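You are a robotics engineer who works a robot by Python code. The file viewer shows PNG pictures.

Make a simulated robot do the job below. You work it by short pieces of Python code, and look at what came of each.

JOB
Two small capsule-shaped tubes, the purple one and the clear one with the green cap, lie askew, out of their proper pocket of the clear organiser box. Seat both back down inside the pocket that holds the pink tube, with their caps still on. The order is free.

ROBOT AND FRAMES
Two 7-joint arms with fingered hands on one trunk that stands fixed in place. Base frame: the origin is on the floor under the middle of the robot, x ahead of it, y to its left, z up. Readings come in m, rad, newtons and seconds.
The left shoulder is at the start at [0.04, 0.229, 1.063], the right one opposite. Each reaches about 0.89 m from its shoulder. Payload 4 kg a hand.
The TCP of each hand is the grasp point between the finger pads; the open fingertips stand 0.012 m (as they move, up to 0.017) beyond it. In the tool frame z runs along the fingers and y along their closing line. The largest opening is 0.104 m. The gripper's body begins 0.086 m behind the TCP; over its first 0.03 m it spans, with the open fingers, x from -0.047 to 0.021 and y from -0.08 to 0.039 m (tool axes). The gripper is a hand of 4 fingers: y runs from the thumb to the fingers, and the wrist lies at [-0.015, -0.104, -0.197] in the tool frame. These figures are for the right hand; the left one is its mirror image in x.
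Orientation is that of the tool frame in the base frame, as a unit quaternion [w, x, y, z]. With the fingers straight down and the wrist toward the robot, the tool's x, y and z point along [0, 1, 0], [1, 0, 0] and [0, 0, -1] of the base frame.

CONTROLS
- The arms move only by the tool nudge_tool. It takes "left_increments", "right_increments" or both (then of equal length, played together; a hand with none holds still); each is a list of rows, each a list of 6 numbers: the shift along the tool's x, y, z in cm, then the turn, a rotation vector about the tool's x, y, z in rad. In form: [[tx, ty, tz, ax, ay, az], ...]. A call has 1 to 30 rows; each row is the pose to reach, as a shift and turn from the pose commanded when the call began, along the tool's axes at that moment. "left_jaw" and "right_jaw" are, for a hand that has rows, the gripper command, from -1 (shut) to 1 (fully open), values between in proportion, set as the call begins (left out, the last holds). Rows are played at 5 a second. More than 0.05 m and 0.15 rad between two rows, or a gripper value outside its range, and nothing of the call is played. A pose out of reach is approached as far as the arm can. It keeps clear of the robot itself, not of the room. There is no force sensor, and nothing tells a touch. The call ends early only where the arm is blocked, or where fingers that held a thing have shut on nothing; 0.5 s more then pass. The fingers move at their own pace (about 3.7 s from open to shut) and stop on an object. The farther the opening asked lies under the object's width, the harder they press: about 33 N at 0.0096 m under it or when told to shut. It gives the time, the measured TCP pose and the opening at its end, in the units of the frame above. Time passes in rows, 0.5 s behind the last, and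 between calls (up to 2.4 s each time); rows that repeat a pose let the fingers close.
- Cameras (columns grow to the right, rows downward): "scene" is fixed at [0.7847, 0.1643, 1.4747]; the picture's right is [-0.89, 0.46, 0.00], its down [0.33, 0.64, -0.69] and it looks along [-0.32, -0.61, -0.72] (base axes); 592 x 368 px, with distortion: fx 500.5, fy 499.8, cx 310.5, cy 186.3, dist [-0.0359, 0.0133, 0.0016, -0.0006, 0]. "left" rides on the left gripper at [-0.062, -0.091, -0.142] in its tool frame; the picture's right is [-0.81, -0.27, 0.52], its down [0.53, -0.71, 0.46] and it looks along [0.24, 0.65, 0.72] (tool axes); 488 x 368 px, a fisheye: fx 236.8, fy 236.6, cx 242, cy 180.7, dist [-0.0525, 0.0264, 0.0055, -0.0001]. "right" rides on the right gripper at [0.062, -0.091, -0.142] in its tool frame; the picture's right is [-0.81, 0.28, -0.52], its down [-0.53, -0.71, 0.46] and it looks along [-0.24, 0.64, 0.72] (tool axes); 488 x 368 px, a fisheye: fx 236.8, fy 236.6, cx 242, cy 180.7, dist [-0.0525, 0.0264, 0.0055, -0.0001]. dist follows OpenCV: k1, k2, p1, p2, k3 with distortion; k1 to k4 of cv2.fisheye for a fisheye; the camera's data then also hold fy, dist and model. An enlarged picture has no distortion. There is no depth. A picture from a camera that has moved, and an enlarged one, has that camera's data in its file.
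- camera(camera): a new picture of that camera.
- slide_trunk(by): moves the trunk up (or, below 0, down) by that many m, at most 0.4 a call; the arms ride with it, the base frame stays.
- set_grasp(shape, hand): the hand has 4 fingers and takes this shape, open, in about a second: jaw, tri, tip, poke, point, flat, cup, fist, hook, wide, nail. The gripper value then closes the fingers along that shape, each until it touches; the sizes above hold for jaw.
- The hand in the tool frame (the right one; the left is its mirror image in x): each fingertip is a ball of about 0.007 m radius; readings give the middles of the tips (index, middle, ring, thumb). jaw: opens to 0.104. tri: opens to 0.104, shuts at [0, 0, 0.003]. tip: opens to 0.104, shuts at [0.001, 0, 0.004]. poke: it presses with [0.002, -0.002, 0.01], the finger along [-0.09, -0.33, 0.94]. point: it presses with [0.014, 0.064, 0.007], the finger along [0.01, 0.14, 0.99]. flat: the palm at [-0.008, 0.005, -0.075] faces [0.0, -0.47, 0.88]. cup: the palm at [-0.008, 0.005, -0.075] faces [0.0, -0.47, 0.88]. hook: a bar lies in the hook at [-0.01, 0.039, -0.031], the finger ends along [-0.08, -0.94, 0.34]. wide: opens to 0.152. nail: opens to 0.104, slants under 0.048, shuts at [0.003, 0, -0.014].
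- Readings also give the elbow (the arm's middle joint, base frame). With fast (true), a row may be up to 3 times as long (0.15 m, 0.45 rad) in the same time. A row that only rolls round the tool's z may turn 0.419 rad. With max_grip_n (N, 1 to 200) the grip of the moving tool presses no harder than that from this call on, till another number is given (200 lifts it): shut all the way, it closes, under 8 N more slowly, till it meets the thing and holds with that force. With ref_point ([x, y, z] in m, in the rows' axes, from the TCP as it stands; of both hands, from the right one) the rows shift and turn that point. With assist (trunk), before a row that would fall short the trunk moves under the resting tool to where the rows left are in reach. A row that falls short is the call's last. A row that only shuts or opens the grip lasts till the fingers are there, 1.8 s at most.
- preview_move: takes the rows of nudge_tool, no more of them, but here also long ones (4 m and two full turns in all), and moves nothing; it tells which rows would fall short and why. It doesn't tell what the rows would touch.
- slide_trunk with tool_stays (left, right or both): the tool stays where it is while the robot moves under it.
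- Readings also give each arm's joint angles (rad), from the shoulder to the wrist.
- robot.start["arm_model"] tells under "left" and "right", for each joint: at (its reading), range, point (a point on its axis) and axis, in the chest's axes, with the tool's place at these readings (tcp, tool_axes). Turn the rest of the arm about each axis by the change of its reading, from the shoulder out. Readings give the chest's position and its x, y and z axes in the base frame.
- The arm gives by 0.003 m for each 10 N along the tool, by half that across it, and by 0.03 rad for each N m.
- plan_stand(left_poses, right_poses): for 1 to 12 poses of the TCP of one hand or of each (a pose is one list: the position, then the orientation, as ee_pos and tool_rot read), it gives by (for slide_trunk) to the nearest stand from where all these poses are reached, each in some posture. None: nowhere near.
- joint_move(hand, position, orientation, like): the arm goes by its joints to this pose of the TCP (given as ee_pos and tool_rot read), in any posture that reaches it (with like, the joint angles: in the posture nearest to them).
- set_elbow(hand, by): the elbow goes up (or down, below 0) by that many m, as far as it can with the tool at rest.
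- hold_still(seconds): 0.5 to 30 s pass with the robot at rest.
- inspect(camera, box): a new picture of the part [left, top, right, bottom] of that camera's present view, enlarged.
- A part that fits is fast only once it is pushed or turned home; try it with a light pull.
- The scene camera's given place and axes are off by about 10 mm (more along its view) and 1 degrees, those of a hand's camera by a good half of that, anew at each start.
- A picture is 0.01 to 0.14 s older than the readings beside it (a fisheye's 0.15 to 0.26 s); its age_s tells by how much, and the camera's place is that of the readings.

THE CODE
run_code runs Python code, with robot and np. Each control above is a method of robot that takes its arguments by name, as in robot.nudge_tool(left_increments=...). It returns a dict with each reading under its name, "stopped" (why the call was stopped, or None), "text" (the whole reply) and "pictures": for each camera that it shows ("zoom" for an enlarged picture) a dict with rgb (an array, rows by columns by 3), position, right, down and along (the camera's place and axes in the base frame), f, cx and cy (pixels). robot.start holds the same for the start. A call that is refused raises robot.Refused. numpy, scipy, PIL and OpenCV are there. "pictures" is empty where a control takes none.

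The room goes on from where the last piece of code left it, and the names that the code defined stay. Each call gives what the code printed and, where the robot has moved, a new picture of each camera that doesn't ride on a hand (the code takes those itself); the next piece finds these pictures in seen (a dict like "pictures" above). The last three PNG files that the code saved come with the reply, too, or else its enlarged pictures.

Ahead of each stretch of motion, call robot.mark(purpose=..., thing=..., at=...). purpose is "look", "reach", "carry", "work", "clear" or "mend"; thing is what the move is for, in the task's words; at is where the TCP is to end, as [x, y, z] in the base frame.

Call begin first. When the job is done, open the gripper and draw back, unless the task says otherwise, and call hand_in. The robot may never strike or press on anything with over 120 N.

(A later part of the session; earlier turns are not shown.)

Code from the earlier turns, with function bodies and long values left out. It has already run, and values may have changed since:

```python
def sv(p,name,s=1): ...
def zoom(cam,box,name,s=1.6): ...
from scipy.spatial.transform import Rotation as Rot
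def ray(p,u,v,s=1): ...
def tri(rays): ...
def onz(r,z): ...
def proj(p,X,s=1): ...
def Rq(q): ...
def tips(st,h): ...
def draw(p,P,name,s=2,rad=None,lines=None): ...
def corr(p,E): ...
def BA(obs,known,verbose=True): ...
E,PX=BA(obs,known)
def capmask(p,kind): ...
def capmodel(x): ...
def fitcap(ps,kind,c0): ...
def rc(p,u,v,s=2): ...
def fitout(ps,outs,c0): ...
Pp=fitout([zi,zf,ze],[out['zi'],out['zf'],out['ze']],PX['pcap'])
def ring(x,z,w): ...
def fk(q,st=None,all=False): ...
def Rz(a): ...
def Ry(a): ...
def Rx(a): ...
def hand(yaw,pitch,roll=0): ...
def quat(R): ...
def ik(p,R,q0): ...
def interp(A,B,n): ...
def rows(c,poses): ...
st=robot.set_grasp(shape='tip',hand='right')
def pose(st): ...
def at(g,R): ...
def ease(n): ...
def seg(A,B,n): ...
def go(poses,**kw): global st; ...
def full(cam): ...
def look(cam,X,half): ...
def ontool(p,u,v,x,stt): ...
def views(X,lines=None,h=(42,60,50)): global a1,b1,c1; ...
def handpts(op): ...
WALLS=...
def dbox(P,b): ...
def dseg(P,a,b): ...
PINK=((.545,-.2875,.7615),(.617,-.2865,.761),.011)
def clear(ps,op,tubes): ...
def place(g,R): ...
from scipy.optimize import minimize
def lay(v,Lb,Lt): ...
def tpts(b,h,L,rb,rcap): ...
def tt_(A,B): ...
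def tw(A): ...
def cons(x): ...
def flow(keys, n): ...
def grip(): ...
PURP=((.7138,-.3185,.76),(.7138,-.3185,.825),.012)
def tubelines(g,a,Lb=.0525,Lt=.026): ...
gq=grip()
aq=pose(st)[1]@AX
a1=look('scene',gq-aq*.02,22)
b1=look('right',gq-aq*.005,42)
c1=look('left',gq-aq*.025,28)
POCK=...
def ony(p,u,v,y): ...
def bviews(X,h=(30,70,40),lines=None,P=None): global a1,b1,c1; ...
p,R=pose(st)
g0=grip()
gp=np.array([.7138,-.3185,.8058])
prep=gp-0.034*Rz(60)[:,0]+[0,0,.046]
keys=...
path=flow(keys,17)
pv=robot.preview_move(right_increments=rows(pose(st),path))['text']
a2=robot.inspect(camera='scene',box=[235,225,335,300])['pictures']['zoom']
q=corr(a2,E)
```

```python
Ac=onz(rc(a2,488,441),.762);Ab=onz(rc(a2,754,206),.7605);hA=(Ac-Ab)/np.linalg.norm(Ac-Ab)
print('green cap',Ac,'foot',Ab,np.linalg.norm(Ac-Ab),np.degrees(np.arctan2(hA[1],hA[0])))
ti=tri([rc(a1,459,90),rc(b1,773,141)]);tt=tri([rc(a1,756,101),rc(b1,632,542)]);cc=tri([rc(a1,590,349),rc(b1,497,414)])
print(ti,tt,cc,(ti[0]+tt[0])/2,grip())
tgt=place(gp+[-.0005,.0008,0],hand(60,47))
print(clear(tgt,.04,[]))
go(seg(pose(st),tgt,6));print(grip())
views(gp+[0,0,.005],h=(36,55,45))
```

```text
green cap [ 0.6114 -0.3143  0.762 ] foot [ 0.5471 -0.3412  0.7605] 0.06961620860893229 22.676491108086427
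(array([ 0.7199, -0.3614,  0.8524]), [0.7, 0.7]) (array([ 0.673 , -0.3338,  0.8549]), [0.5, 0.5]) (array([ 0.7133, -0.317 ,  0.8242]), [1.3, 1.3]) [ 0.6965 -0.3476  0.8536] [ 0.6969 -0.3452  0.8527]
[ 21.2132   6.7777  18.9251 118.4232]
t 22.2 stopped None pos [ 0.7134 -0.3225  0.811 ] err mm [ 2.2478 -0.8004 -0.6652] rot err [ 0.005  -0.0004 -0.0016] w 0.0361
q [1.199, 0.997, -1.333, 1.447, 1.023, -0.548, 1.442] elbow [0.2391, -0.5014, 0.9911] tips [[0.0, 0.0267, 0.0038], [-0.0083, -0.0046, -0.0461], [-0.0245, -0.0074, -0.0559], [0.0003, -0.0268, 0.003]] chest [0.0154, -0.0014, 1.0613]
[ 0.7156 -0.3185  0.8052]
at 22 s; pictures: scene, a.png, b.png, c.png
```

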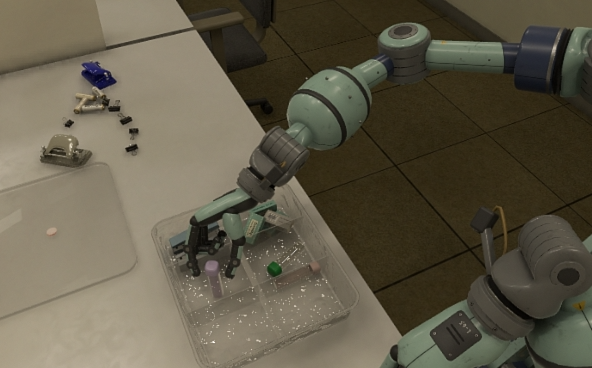

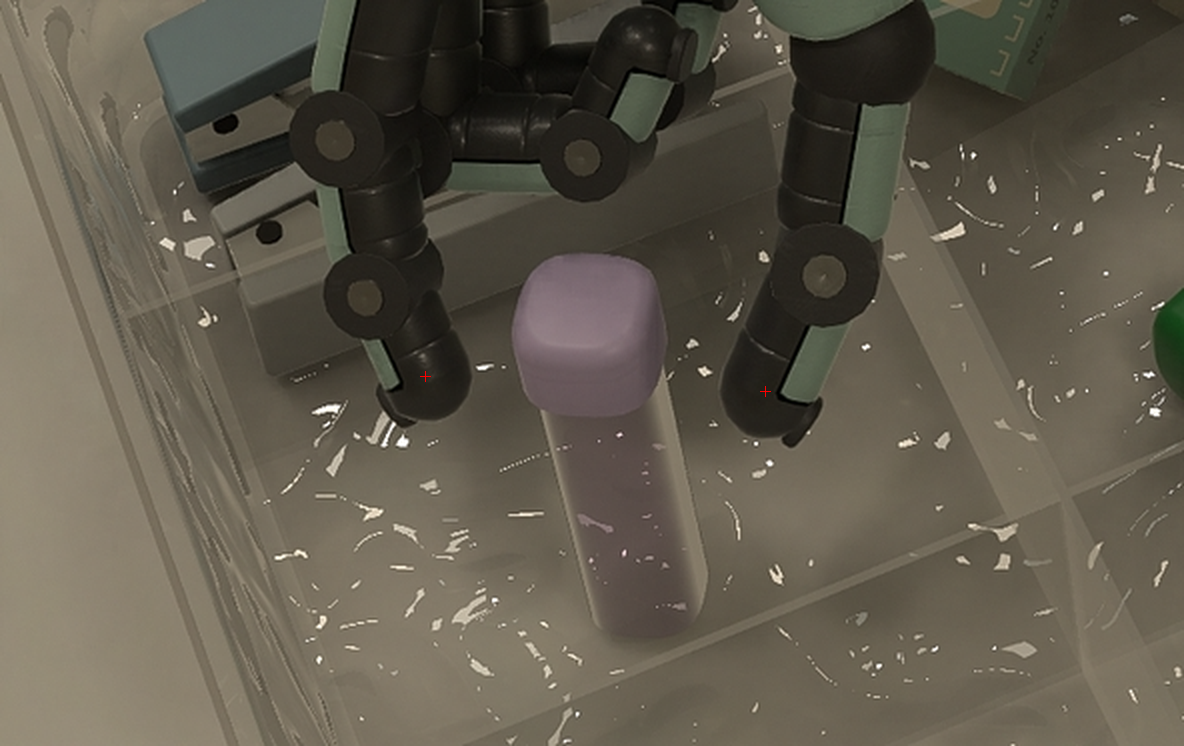

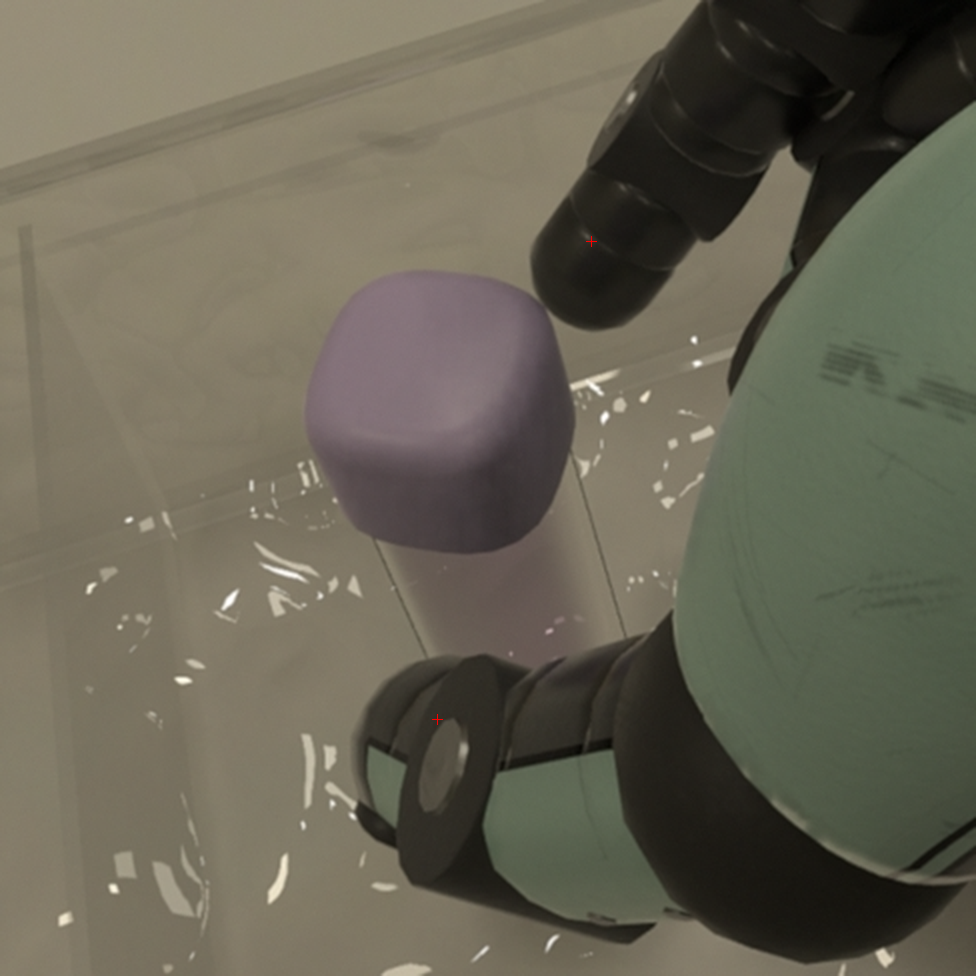

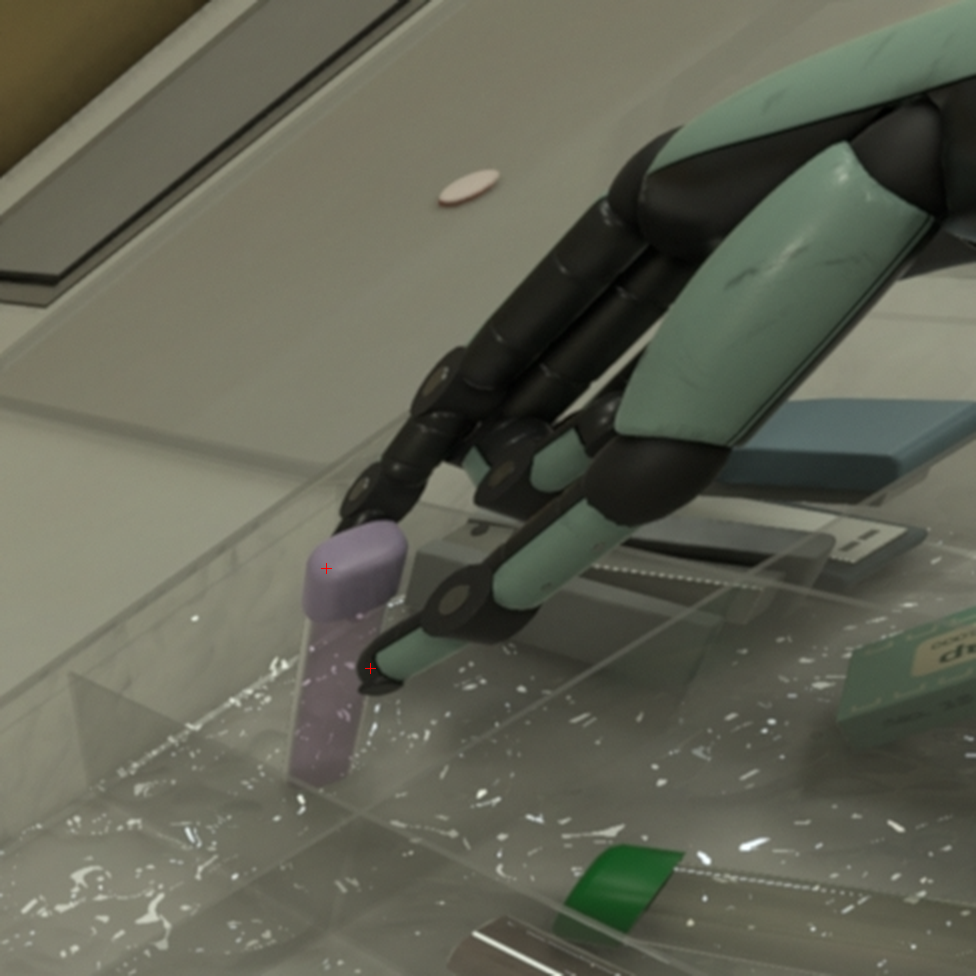

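```python
ti=tri([rc(a1,428,377),rc(b1,594,265)]);tt=tri([rc(a1,765,393),rc(b1,428,738)]);cc=tri([rc(a1,589,335),rc(b1,440,412)])
print(ti,tt,cc);d=cc[0]-(ti[0]+tt[0])/2;print(d)
d[2]=0;d=np.clip(d,-.003,.003)
p,R=pose(st)
go([(p+d,R)]*5,right_jaw=-1,max_grip_n=8);print(grip())
views(gp+[0,0,.005],h=(36,55,45))
```

```text
(array([ 0.7369, -0.3338,  0.8064]), [0.8, 0.8]) (array([ 0.6909, -0.3064,  0.8087]), [0.8, 0.8]) (array([ 0.7129, -0.3163,  0.8239]), [2.1, 2.1])
[-0.0009  0.0038  0.0164]
t 23.7 stopped None pos [ 0.7121 -0.32    0.8119] err mm [-0.3833 -0.5     0.9   ] rot err [-0.001  -0.0006 -0.0022] w 0.0127
q [1.196, 0.998, -1.332, 1.461, 1.005, -0.555, 1.461] elbow [0.2392, -0.5032, 0.9917] tips [[0.0006, 0.0097, 0.0033], [-0.0073, -0.0029, -0.0498], [-0.025, -0.0076, -0.0599], [0.0011, -0.0174, 0.0032]] chest [0.0154, -0.0014, 1.0613]
[ 0.7143 -0.316   0.8061]
at 24 s; pictures: scene, a.png, b.png, c.png
```

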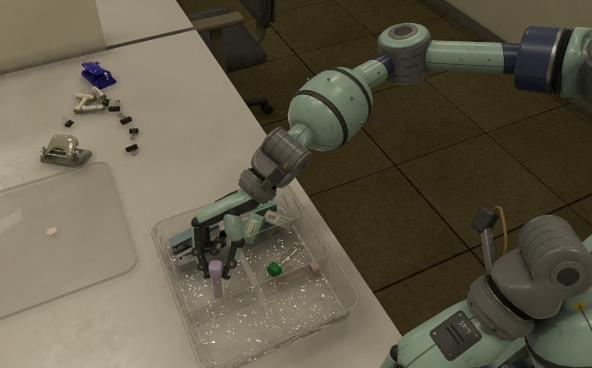

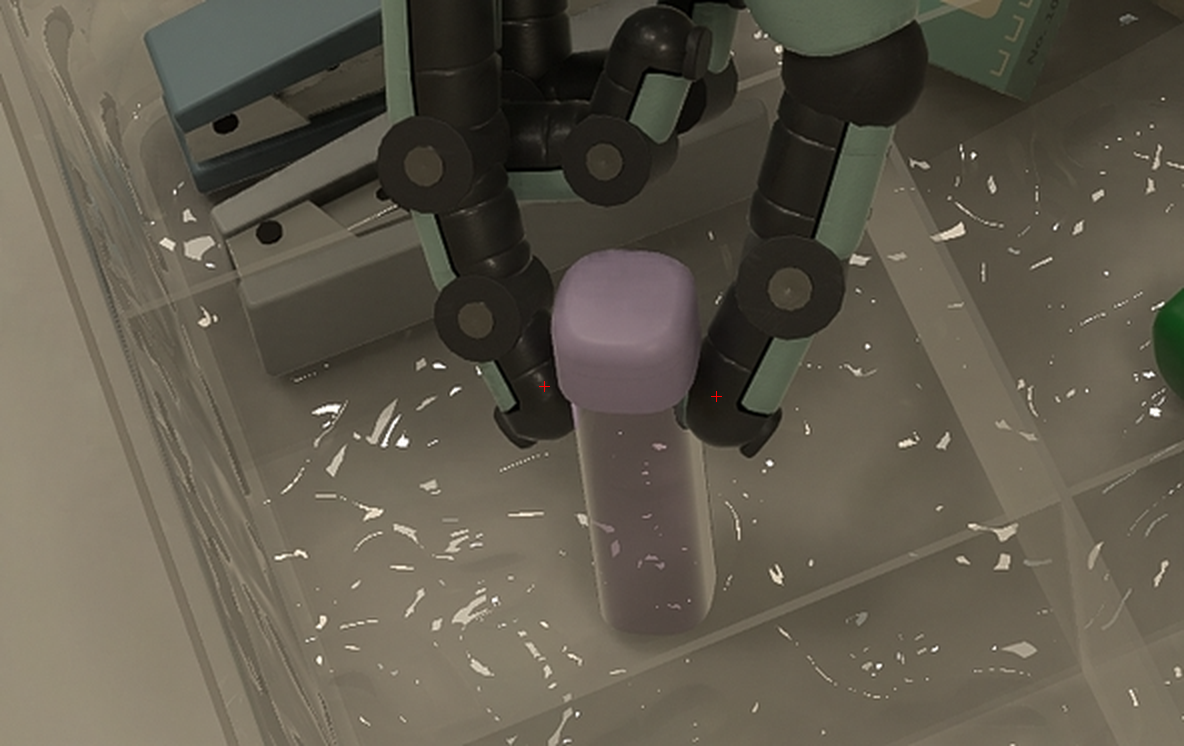

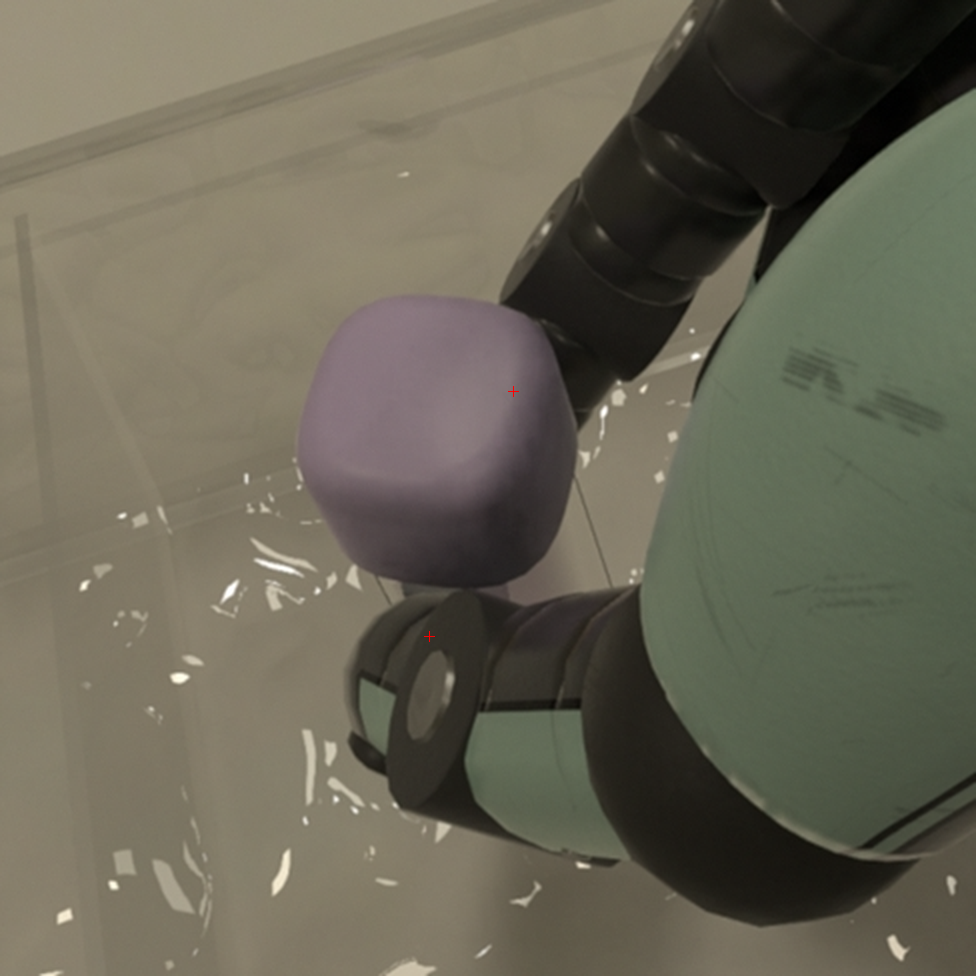

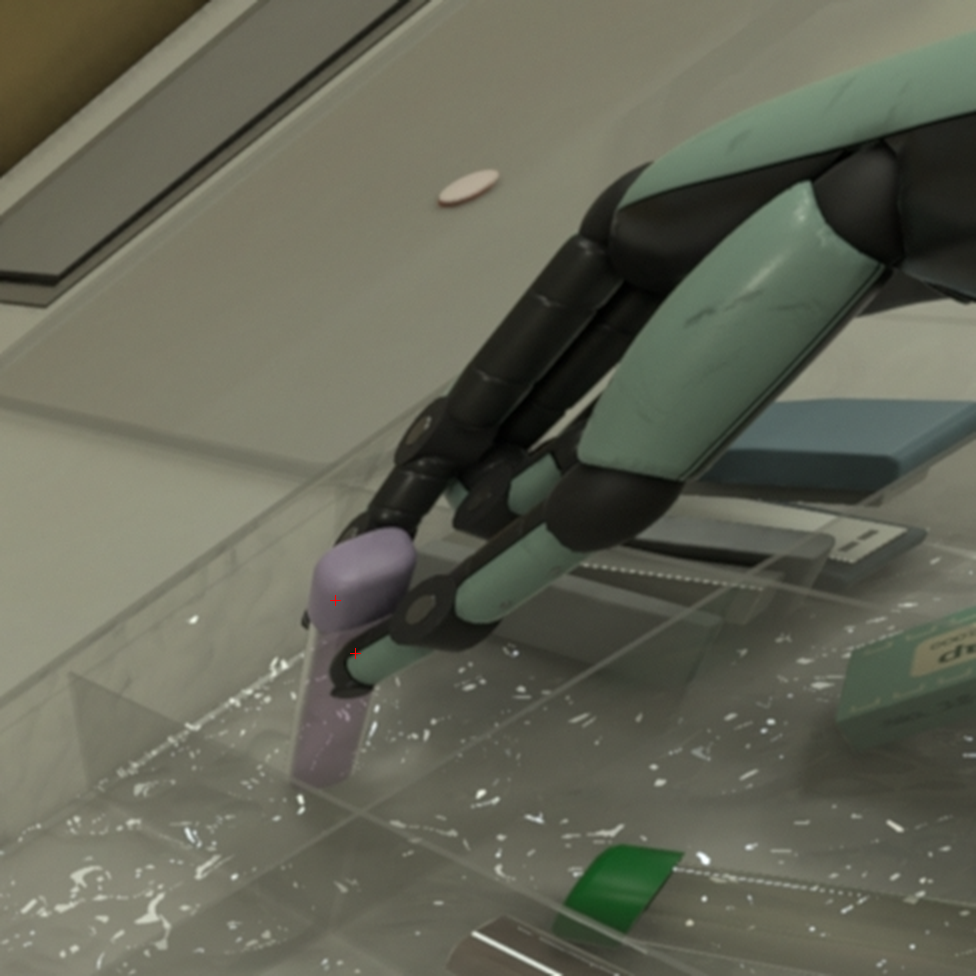

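```python
for n,u,v,x in [('itip',547,398,.001),('iDIP',476,319,.010),('iPIP',424,165,.014),('mDIP',602,161,-.001),('ttip',727,404,0.001),('tIP',789,289,.009),('tMCP',855,70,.002),('cap',626,331,.012),('foot',655,592,-.038)]:
    print(n,ontool(a1,u,v,x,st))
GRN=(Ab+hA*.005,Ac,.0115)
gB=np.array([.6175,-.338]);res=[]
for pit in (90,95,100,105,110,115):
  for roll in (0,-5,-10,-15):
    for z in np.arange(.762,.80,.001):
        inc=np.arcsin((z-.76)/.056);yaw=20.5-3+np.degrees(np.arcsin(np.tan(inc)*np.tan(np.radians(roll))))
        R=hand(yaw,pit,roll);ps=place(np.r_[gB,z]+R[:,1]*.003,R);c=clear(ps,.023,[PINK,GRN])
        if c.min()>2: break
    print(pit,roll,round(z,3),round(yaw,1),c.round(1))
```

```text
itip [0.001  0.0091 0.0051]
iDIP [ 0.01    0.0184 -0.0085]
iPIP [ 0.014   0.0264 -0.0325]
mDIP [-0.001   0.0025 -0.032 ]
ttip [ 0.001  -0.0191  0.0044]
tIP [ 0.009  -0.0295 -0.0158]
tMCP [ 0.002  -0.0368 -0.0489]
cap [ 0.012  -0.0053 -0.0085]
foot [-0.038  -0.0008  0.0449]
90 0 0.8 17.5 [31.9  1.1 18.1 60.2 34.7 20.7]
90 -5 0.8 12.4 [28.8  1.9 21.2 58.7 33.4 19.3]
90 -10 0.798 8.1 [25.2  2.  23.2 56.7 30.8 16. ]
90 -15 0.795 5.1 [21.   2.1 24.3 54.6 27.7 11.9]
95 0 0.8 17.5 [31.3  1.1 17.1 64.5 34.6 20.6]
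95 -5 0.8 12.4 [28.4  1.8 20.5 63.1 33.3 19.2]
95 -10 0.799 7.6 [25.3  2.4 23.  61.7 31.5 16.9]
95 -15 0.796 4.5 [21.3  2.4 24.1 59.6 28.3 12.8]
100 0 0.8 17.5 [30.7  1.1 16.  68.9 34.5 20.5]
100 -5 0.8 12.4 [27.9  1.8 19.6 67.5 33.2 19.1]
100 -10 0.799 7.6 [25.   2.3 22.3 66.1 31.4 16.9]
100 -15 0.796 4.5 [21.   2.2 23.4 64.1 28.2 12.8]
105 0 0.8 17.5 [29.9  1.  14.8 69.5 34.4 20.4]
105 -5 0.8 12.4 [27.3  1.7 18.5 70.9 33.2 19.1]
105 -10 0.799 7.6 [24.6  2.2 21.4 70.5 31.3 16.8]
105 -15 0.796 4.5 [20.6  2.1 22.5 68.5 28.1 12.7]
110 0 0.8 17.5 [29.1  0.9 13.6 69.6 34.4 20.3]
110 -5 0.8 12.4 [26.7  1.7 17.3 71.  33.1 19. ]
110 -10 0.799 7.6 [24.2  2.1 20.3 72.4 31.3 16.7]
110 -15 0.797 3.9 [20.8  2.4 20.8 73.4 28.7 13.6]
115 0 0.8 17.5 [28.3  0.9 12.4 69.7 34.3 20.2]
115 -5 0.8 12.4 [26.1  1.6 16.1 71.1 33.  18.9]
115 -10 0.8 7.1 [24.3  2.4 19.8 72.6 31.9 17.6]
115 -15 0.797 3.9 [20.4  2.2 18.2 73.6 28.6 13.6]
at 24 s; pictures: none, as the robot has not moved
```

```python
def handpts(op):
    e=(op-0.019)/2
    ch=[[(.0006,.0175+e,.006,.0075),(.003,.0248+.85*e,-.008,.007),(.006,.031+.55*e,-.0325,.008),(.012,.022,-.075,.011)],
    [(0.001,-.0205-e,.005,.0075),(.001,-.0305-.85*e,-.0158,.0085),(.002,-.037-.45*e,-.049,.011),(.003,-.036,-.075,.016)],
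    [(-.009,.003,-.03,.008),(-.01,.032,-.029,.009),(-.012,.022,-.078,.011)],
    [(-.028,.002,-.037,.008),(-.031,.028,-.035,.009),(-.034,.018,-.08,.011)]]
    return np.concatenate([np.linspace(c[i],c[i+1],7) for c in ch for i in range(len(c)-1)])
GB=np.array([0,-.0045,.005]);LB=.056;ay=-0.06
def layB(v):
    R=hand(*v[3:6]);g=np.array(v[:3]);sz=(g[2]-.76)/LB
    # tube axis: a.y_tool=ay, a.z=sz
    y=R[:,1];yh=np.linalg.norm(y[:2]);u=np.r_[y[:2]/yh,0];w=np.array([-u[1],u[0],0])
    cu=(ay-sz*y[2])/yh;a=cu*u+np.sqrt(1-cu*cu-sz*sz)*w+[0,0,sz]
    b=g-a*LB;h=np.r_[a[:2]/np.linalg.norm(a[:2]),0]
    return (g-R@GB,R),b,h
def outline(b,h,L,rb,rcap):
    n=np.array([-h[1],h[0]]);P=[]
    for s in np.linspace(0,L,55):
        r=rcap if s>L-.015 else rb
        if s<.001 or s>L-.001: r-=.0015
        P+= [b[:2]+h[:2]*s+n*r,b[:2]+h[:2]*s-n*r]
    return np.array(P)
OA=outline(Ab,hA,.0775,.0095,.011)
def tubeclear(b,h):
    O=outline(b,h,.081,.009,.0105);n=np.array([-h[1],h[0]]);s=(OA-b[:2])@h[:2];t=(OA-b[:2])@n
    m=(s>-.002)&(s<.083)
    return np.array([(t-np.interp(s,[.063,.066],[.009,.0105]))[m].min(),O[:,1].min()+.3695,.6535-O[:,0].max()])*1000
sc=np.array([.001,.001,.001,1,1,1])
def consB(x,m):
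    ps,b,h=layB(x*sc);return np.r_[clear(ps,.019,[PINK,GRN])-m,tubeclear(b,h)-[1.5,m,m]]
for m in (1.5,2.5):
  for pm in (100,110,118):
    best=None
    for y0,r0,z0 in ((20,0,.79),(25,5,.78),(15,-10,.78),(20,-15,.77)):
        s=minimize(lambda x:(x[2]-760)**2+.2*x[5]**2,np.array([.62,-.336,z0,y0,pm,r0])/sc,bounds=[(590,640),(-360,-300),(762,800),(0,45),(pm,pm),(-20,14)],constraints={'type':'ineq','fun':consB,'args':(m,)},method='SLSQP',options={'maxiter':200,'eps':1e-3})
        if consB(s.x,m).min()>-.3 and (best is None or s.fun<best.fun): best=s
    if best is None: print(m,pm,None);continue
    ps,b,h=layB(best.x*sc);print(m,best.x*sc,'foot',b,np.degrees(np.arctan2(h[1],h[0])).round(1),clear(ps,.019,[PINK,GRN]).round(1),tubeclear(b,h).round(1))
```

```text
1.5 [  0.6222  -0.3334   0.7805  24.6799 100.       3.8568] foot [ 0.5757 -0.357   0.76  ] 26.9 [24.4  1.5  1.5 66.3 19.5  1.5] [1.5 5.2 1.5]
1.5 [  0.6174  -0.3361   0.7811  25.5931 110.       2.2453] foot [ 0.5718 -0.3608  0.76  ] 28.4 [23.5  1.5  1.5 67.9 21.7  1.5] [1.5 1.5 6.1]
1.5 [  0.6157  -0.3372   0.7818  23.2528 118.      -0.3175] foot [ 0.5698 -0.3607  0.76  ] 27.1 [20.4  1.5  1.5 66.7 22.   1.5] [1.5 1.5 7.5]
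2.5 [  0.6209  -0.3344   0.7821  26.9271 100.       2.3172] foot [ 0.5762 -0.3599  0.76  ] 29.7 [25.2  2.5  2.9 65.6 21.1  2.5] [1.5 2.5 2.5]
2.5 [  0.6184  -0.3356   0.7826  24.8665 110.       0.9432] foot [ 0.5733 -0.3598  0.76  ] 28.2 [22.7  2.5  2.5 69.1 21.8  2.5] [1.5 2.5 4.6]
2.5 [  0.6165  -0.3364   0.7834  22.7554 118.      -1.5508] foot [ 0.5713 -0.3597  0.76  ] 27.3 [19.6  2.5  2.5 67.7 22.   2.5] [1.5 2.5 6.1]
at 24 s; pictures: none, as the robot has not moved
```

```python
GT=GB.copy()
vB=np.array([.6175,-.3365,.7832,22,114,-2])
ps,b,h=layB(vB);print(b,np.degrees(np.arctan2(h[1],h[0])),clear(ps,.019,[PINK,GRN]).round(1),tubeclear(b,h).round(1))
g0=grip();AXB=np.array([.05,-.0045,-.0534]);AXB/=np.linalg.norm(AXB)
keys=[(0,g0,(60,47,0)),(1,g0+[0,0,.005],(60,47,0)),(4,g0+[0,0,.048],(60,47,0)),(7,[.698,-.319,.874],(54,57,0)),(14,[.628,-.331,.868],(29,99,-1)),(17,[.618,-.334,.842],(23,111,-2)),(20,[.6165,-.3345,.812],(22,114,-2))]
path=flow(keys,20)
Bt=np.array([p+R@(GT-AXB*.051) for p,R in path]);cl=[round((dbox(Bt,b).min()-.0105)*1000,1) for b in WALLS];print(cl)
mr=max(Rot.from_matrix(a[1].T@b[1]).magnitude() for a,b in zip(path[:-1],path[1:]));print(mr,np.min([clear(ps,.013,[PINK,GRN]) for ps in path],0))
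pv=robot.preview_move(right_increments=rows(pose(st),path+[ps]))['text'];print(pv)
assert 'every row' in pv and min(cl)>5 and mr<.149
robot.mark(purpose='carry',thing='purple tube',at=[float(v) for v in ps[0]])
go(path);print(grip())
gq=grip();aq=pose(st)[1]@AXB
bviews(gq-aq*.015,h=(30,70,40),P=[gq+aq*.018,gq-aq*.056])
```

```text
[ 0.572  -0.3594  0.76  ] 26.695431344865863 [20.6  1.8  4.1 68.9 22.   2.4] [2.2 2.7 5.1]
[np.float64(30.4), np.float64(3.4), np.float64(16.2), np.float64(27.9)]
0.138769662692766 [27.149  11.5019 22.4129 69.0974 42.9396 30.7606]
every row is in reach
right fingertips at the last pose, as now bent (base frame): [[0.623, -0.35, 0.784], [0.63, -0.331, 0.837], [0.618, -0.331, 0.852], [0.612, -0.324, 0.785]]
Traceback (most recent call last):
  File "code33", line 11, in <module>
    assert 'every row' in pv and min(cl)>5 and mr<.149
           ^^^^^^^^^^^^^^^^^^^^^^^^^^^^^^^^^^^^^^^^^^^
AssertionError
at 24 s; pictures: scene
```

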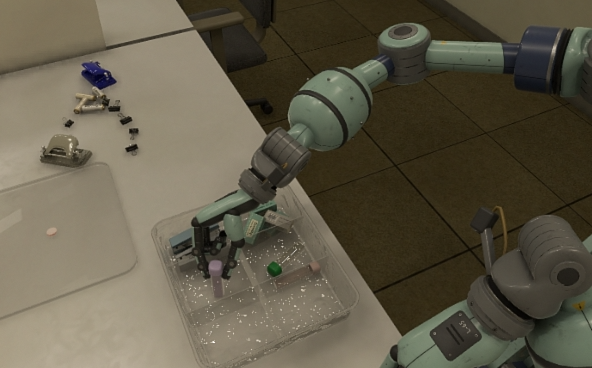

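```python
keys=[(0,g0,(60,47,0)),(1,g0+[0,0,.005],(60,47,0)),(4,g0+[0,0,.048],(60,47,0)),(7,[.698,-.319,.874],(54,57,0)),(14,[.628,-.329,.868],(29,99,-1)),(17,[.618,-.331,.842],(23,111,-2)),(20,[.6165,-.3315,.812],(22,114,-2))]
path=flow(keys,20)
Bt=np.array([p+R@(GT-AXB*.051) for p,R in path]);cl=[round((dbox(Bt,b).min()-.0105)*1000,1) for b in WALLS];print(cl)
assert min(cl)>5
robot.mark(purpose='carry',thing='purple tube',at=[float(v) for v in ps[0]])
go(path);print(grip())
gq=grip();aq=pose(st)[1]@AXB
def bviews(X,h=(30,70,40),lines=None,P=None):
    global a1,b1,c1
    a1=look('scene',X,h[0]);b1=look('right',X,h[1]);c1=robot.inspect(camera='left',box=[425,80,487,165])['pictures']['zoom'];c1['cam']=1
    for p,n in ((a1,'a.png'),(b1,'b.png'),(c1,'c.png')):
        q=corr(p,E);q['rgb']=np.clip(p['rgb']*1.45,0,255).astype(np.uint8);draw(q,P,n,lines=lines)
bviews(gq-aq*.015,h=(34,70,40),P=[gq+aq*.018,gq-aq*.056])
```

```text
[np.float64(30.4), np.float64(6.4), np.float64(16.2), np.float64(27.9)]
t 28.1 stopped None pos [ 0.6197 -0.3353  0.8166] err mm [-0.3106 -0.5398 -0.122 ] rot err [-0.0008 -0.0019  0.0001] w 0.0127
q [1.55, 0.501, -1.712, 1.14, 1.009, -1.936, 1.623] elbow [0.3566, -0.3692, 1.0562] tips [[0.0006, 0.0097, 0.0033], [-0.0082, -0.0014, -0.0595], [-0.0248, -0.0043, -0.066], [0.0009, -0.0182, 0.0025]] chest [0.0139, -0.0011, 1.0631]
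[ 0.6162 -0.332   0.8119]
at 28 s; pictures: scene, a.png, b.png, c.png
```

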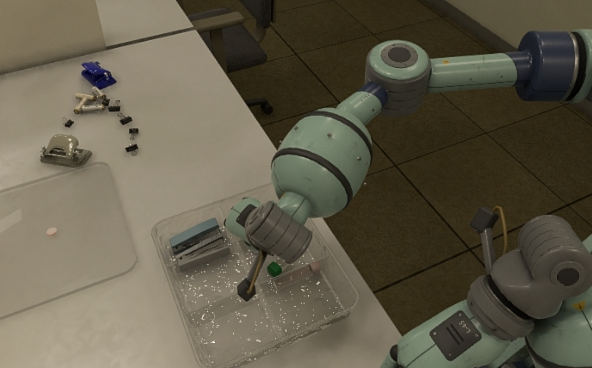

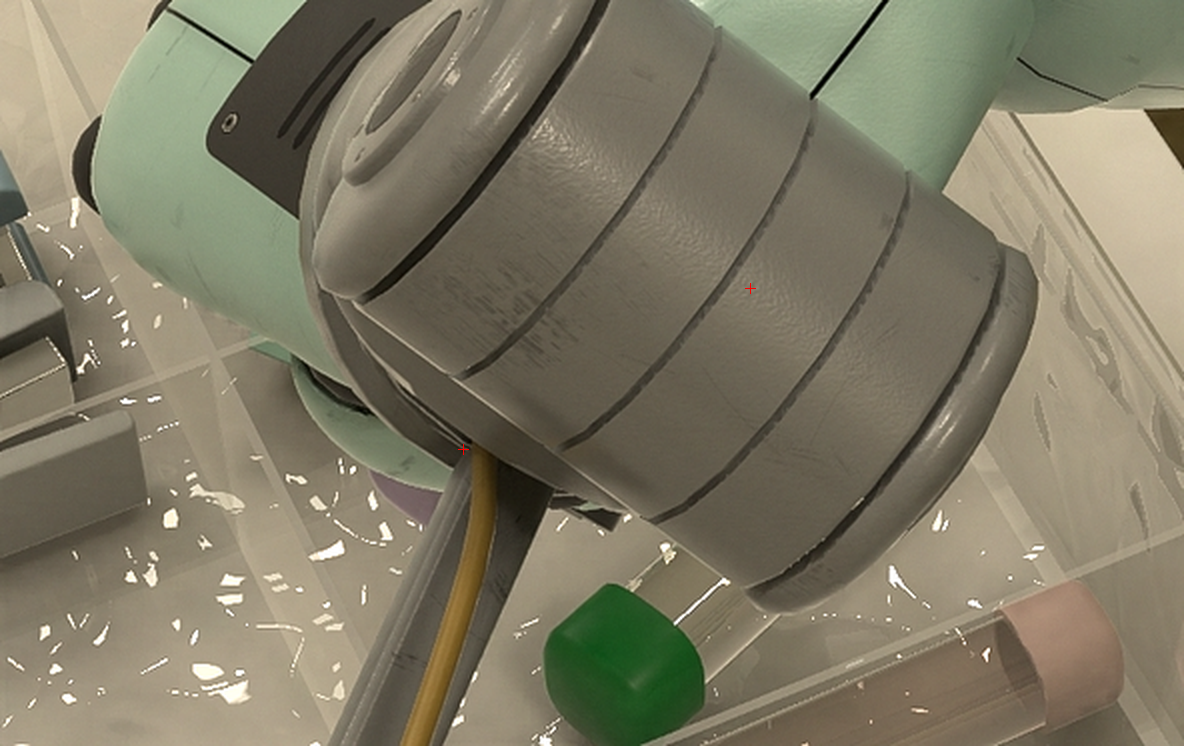

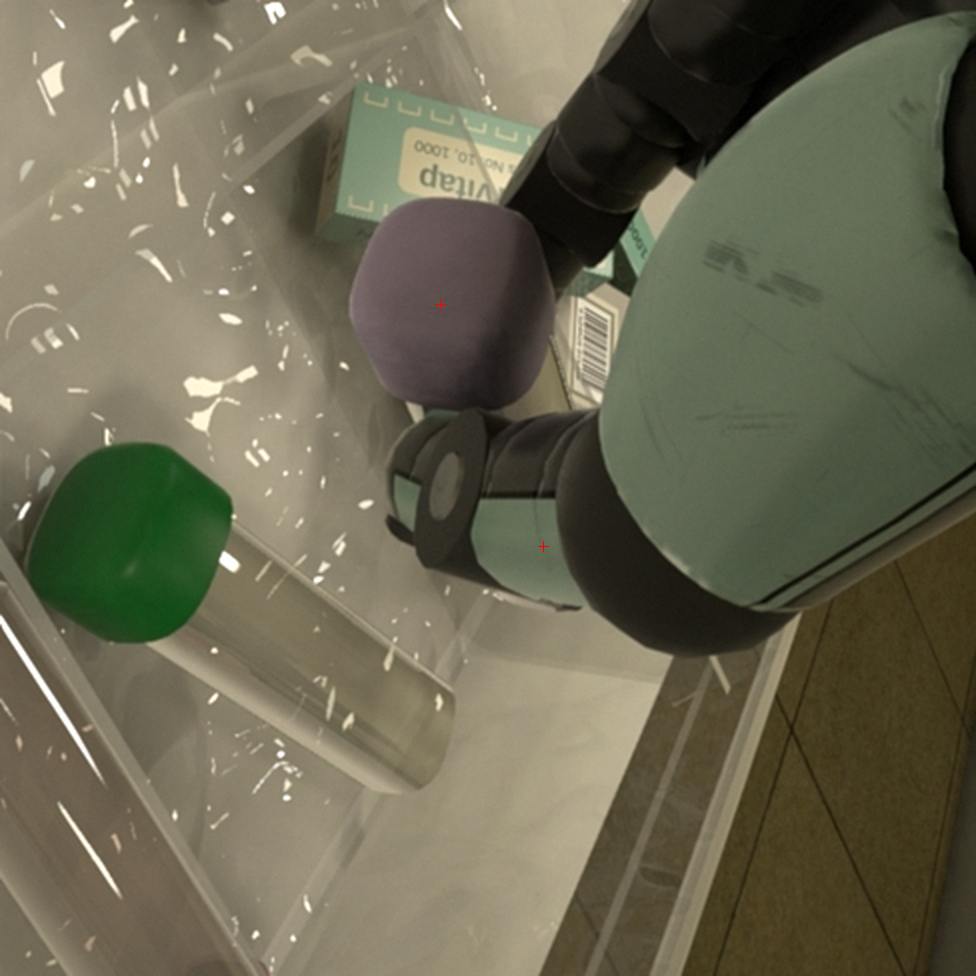

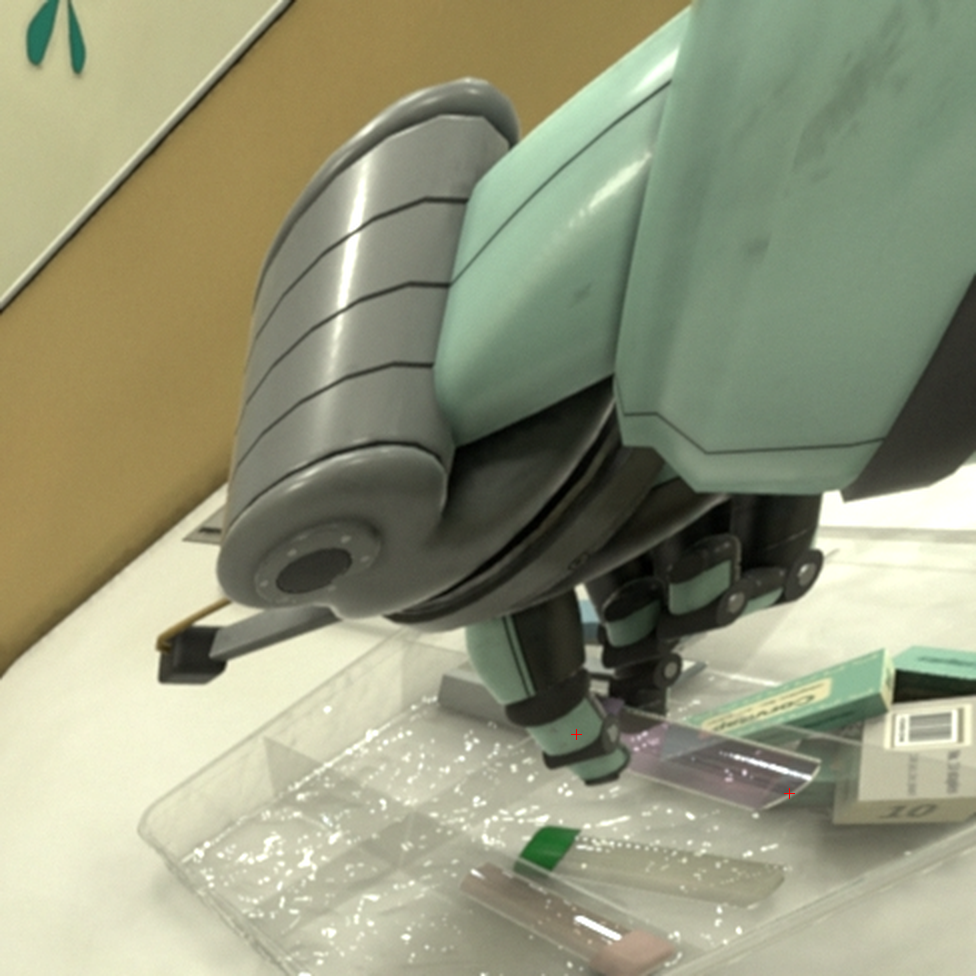

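```python
print(ony(c1,793,785,-.001),ony(c1,793,785,-.003),ony(b1,452,303,-.0053))
print('green',onz(rc(b1,131,542),.762),Ac)
vB=np.array([.6172,-.3362,.7815,22,114,-2])
ps,b,h=layB(vB);print(b,clear(ps,.019,[PINK,GRN]).round(1),tubeclear(b,h).round(1))
g0=grip()
path=flow([(0,g0,(22,114,-2)),(3,[.617,-.3355,.792],(22,114,-2)),(5,[.6172,-.3362,.7835],(22,114,-2)),(6,vB[:3],(22,114,-2))],6)
go(path);print(grip())
gq=grip();aq=pose(st)[1]@AXB
bviews(gq-aq*.015,h=(38,70,40))
c1=robot.inspect(camera='left',box=[415,85,475,170])['pictures']['zoom'];c1['cam']=1
q=corr(c1,E);q['rgb']=np.clip(c1['rgb']*1.45,0,255).astype(np.uint8);draw(q,[b],'c.png',lines=POCK)
```

```text
(array([-0.0392, -0.001 ,  0.0418]), array([ 0.5707, -0.3549,  0.7942])) (array([-0.0399, -0.003 ,  0.04  ]), array([ 0.57  , -0.3529,  0.7961])) (array([ 0.0113, -0.0053, -0.0093]), array([ 0.6307, -0.325 ,  0.8203]))
green [ 0.6101 -0.3112  0.762 ] [ 0.6114 -0.3143  0.762 ]
[ 0.5709 -0.3593  0.76  ] [19.6  2.1  3.2 68.6 20.8  0.7] [1.8 2.8 6.1]
t 29.6 stopped None pos [ 0.6199 -0.3389  0.7867] err mm [-0.8106  0.5602  0.478 ] rot err [-0.0008 -0.0019  0.0001] w 0.0133
q [1.499, 0.492, -1.714, 1.108, 0.984, -1.892, 1.634] elbow [0.3555, -0.3652, 1.0359] tips [[0.0011, 0.0109, 0.0035], [-0.0082, -0.0014, -0.0595], [-0.0248, -0.0043, -0.066], [-0.0002, -0.0166, 0.0026]] chest [0.0139, -0.0011, 1.0631]
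[ 0.6164 -0.3356  0.782 ]
at 30 s; pictures: scene, a.png, b.png, c.png
```

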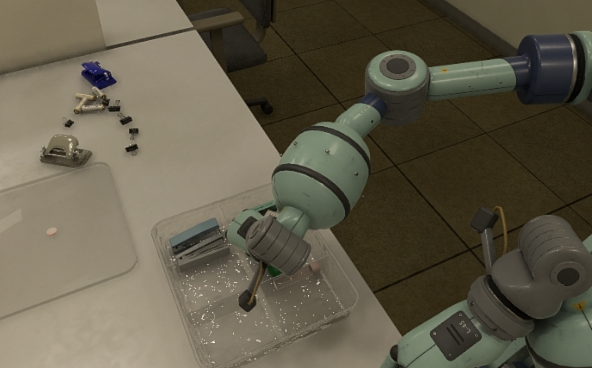

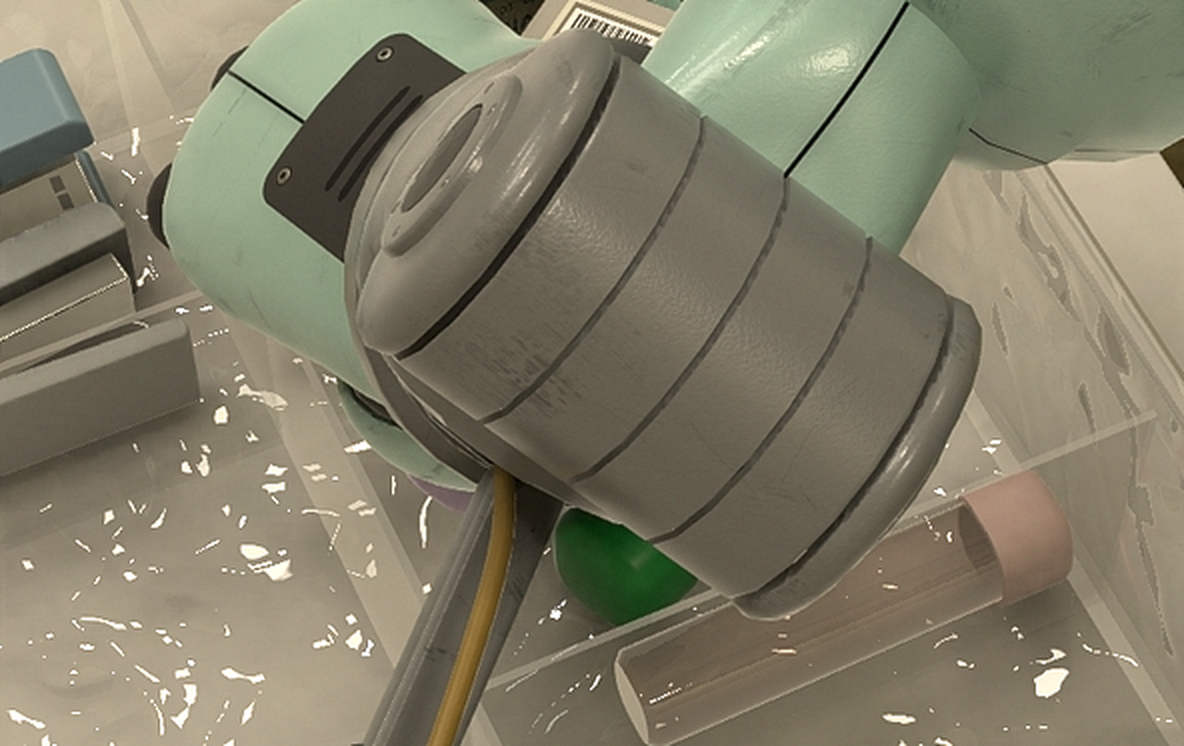

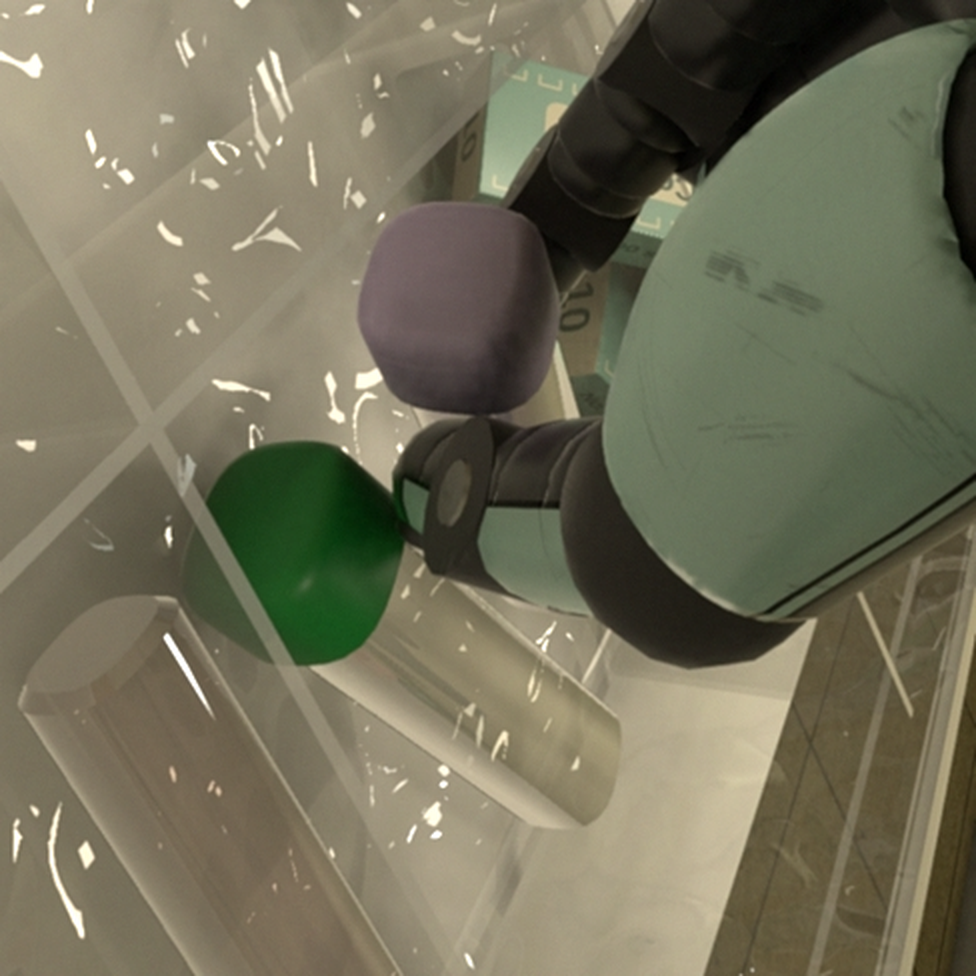

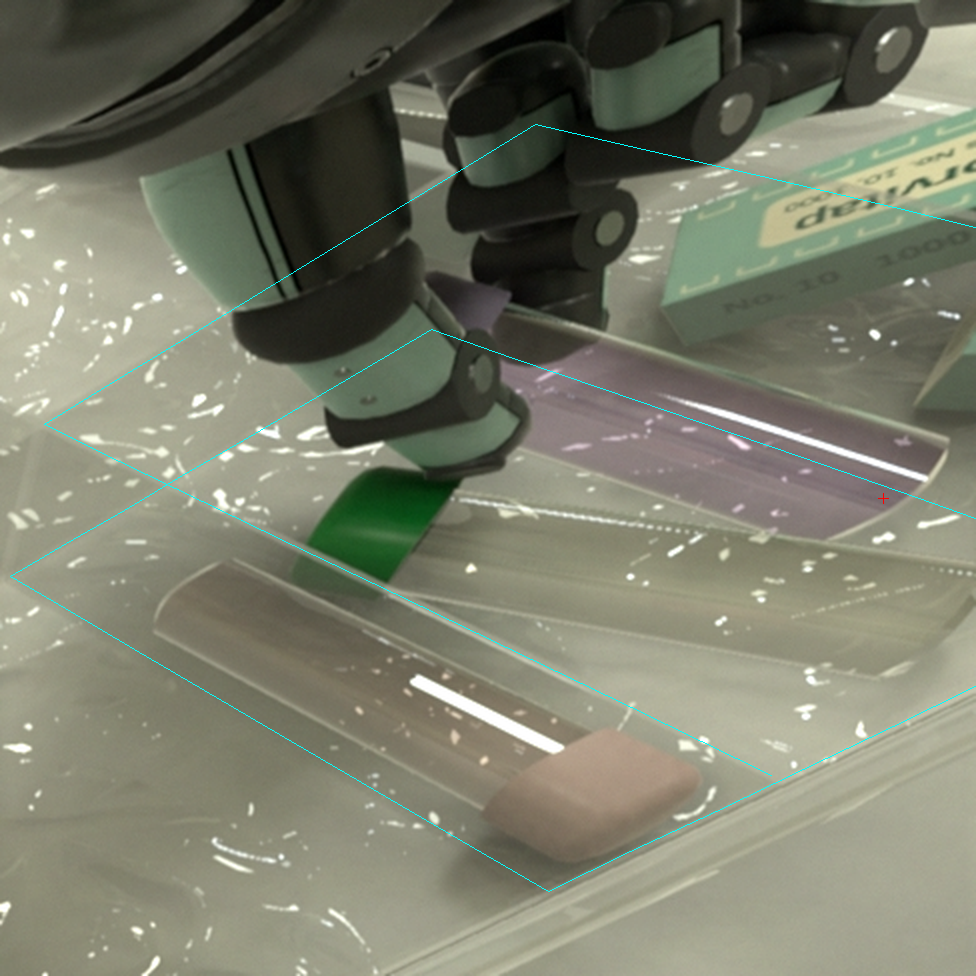

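```python
robot.mark(purpose='clear',thing='purple tube',at=[0.52,-0.40,0.95])
go([pose(st)]*4,right_jaw=-0.62)
def pv3():
    global a1,b1,c1
    a1=robot.inspect(camera='scene',box=[235,225,335,300])['pictures']['zoom'];a1['cam']=0
    b1=look('right',[.605,-.33,.765],70)
    c1=robot.inspect(camera='left',box=[415,85,475,170])['pictures']['zoom'];c1['cam']=1
    for p,n in ((a1,'a.png'),(b1,'b.png'),(c1,'c.png')):
        q=corr(p,E);q['rgb']=np.clip(p['rgb']*1.45,0,255).astype(np.uint8);draw(q,None,n)
pv3()
```

```text
t 31.6 stopped None pos [ 0.62   -0.3387  0.7867] err mm [0.1 0.2 0. ] rot err [-0.0023 -0.0005 -0.0015] w 0.0183
q [1.499, 0.492, -1.714, 1.108, 0.984, -1.89, 1.634] elbow [0.3555, -0.3652, 1.0359] tips [[-0.0002, 0.0175, 0.0046], [-0.0091, -0.0038, -0.0485], [-0.0251, -0.0069, -0.0553], [0.0007, -0.0178, 0.0028]] chest [0.0139, -0.001, 1.0631]
at 32 s; pictures: scene, a.png, b.png, c.png
```

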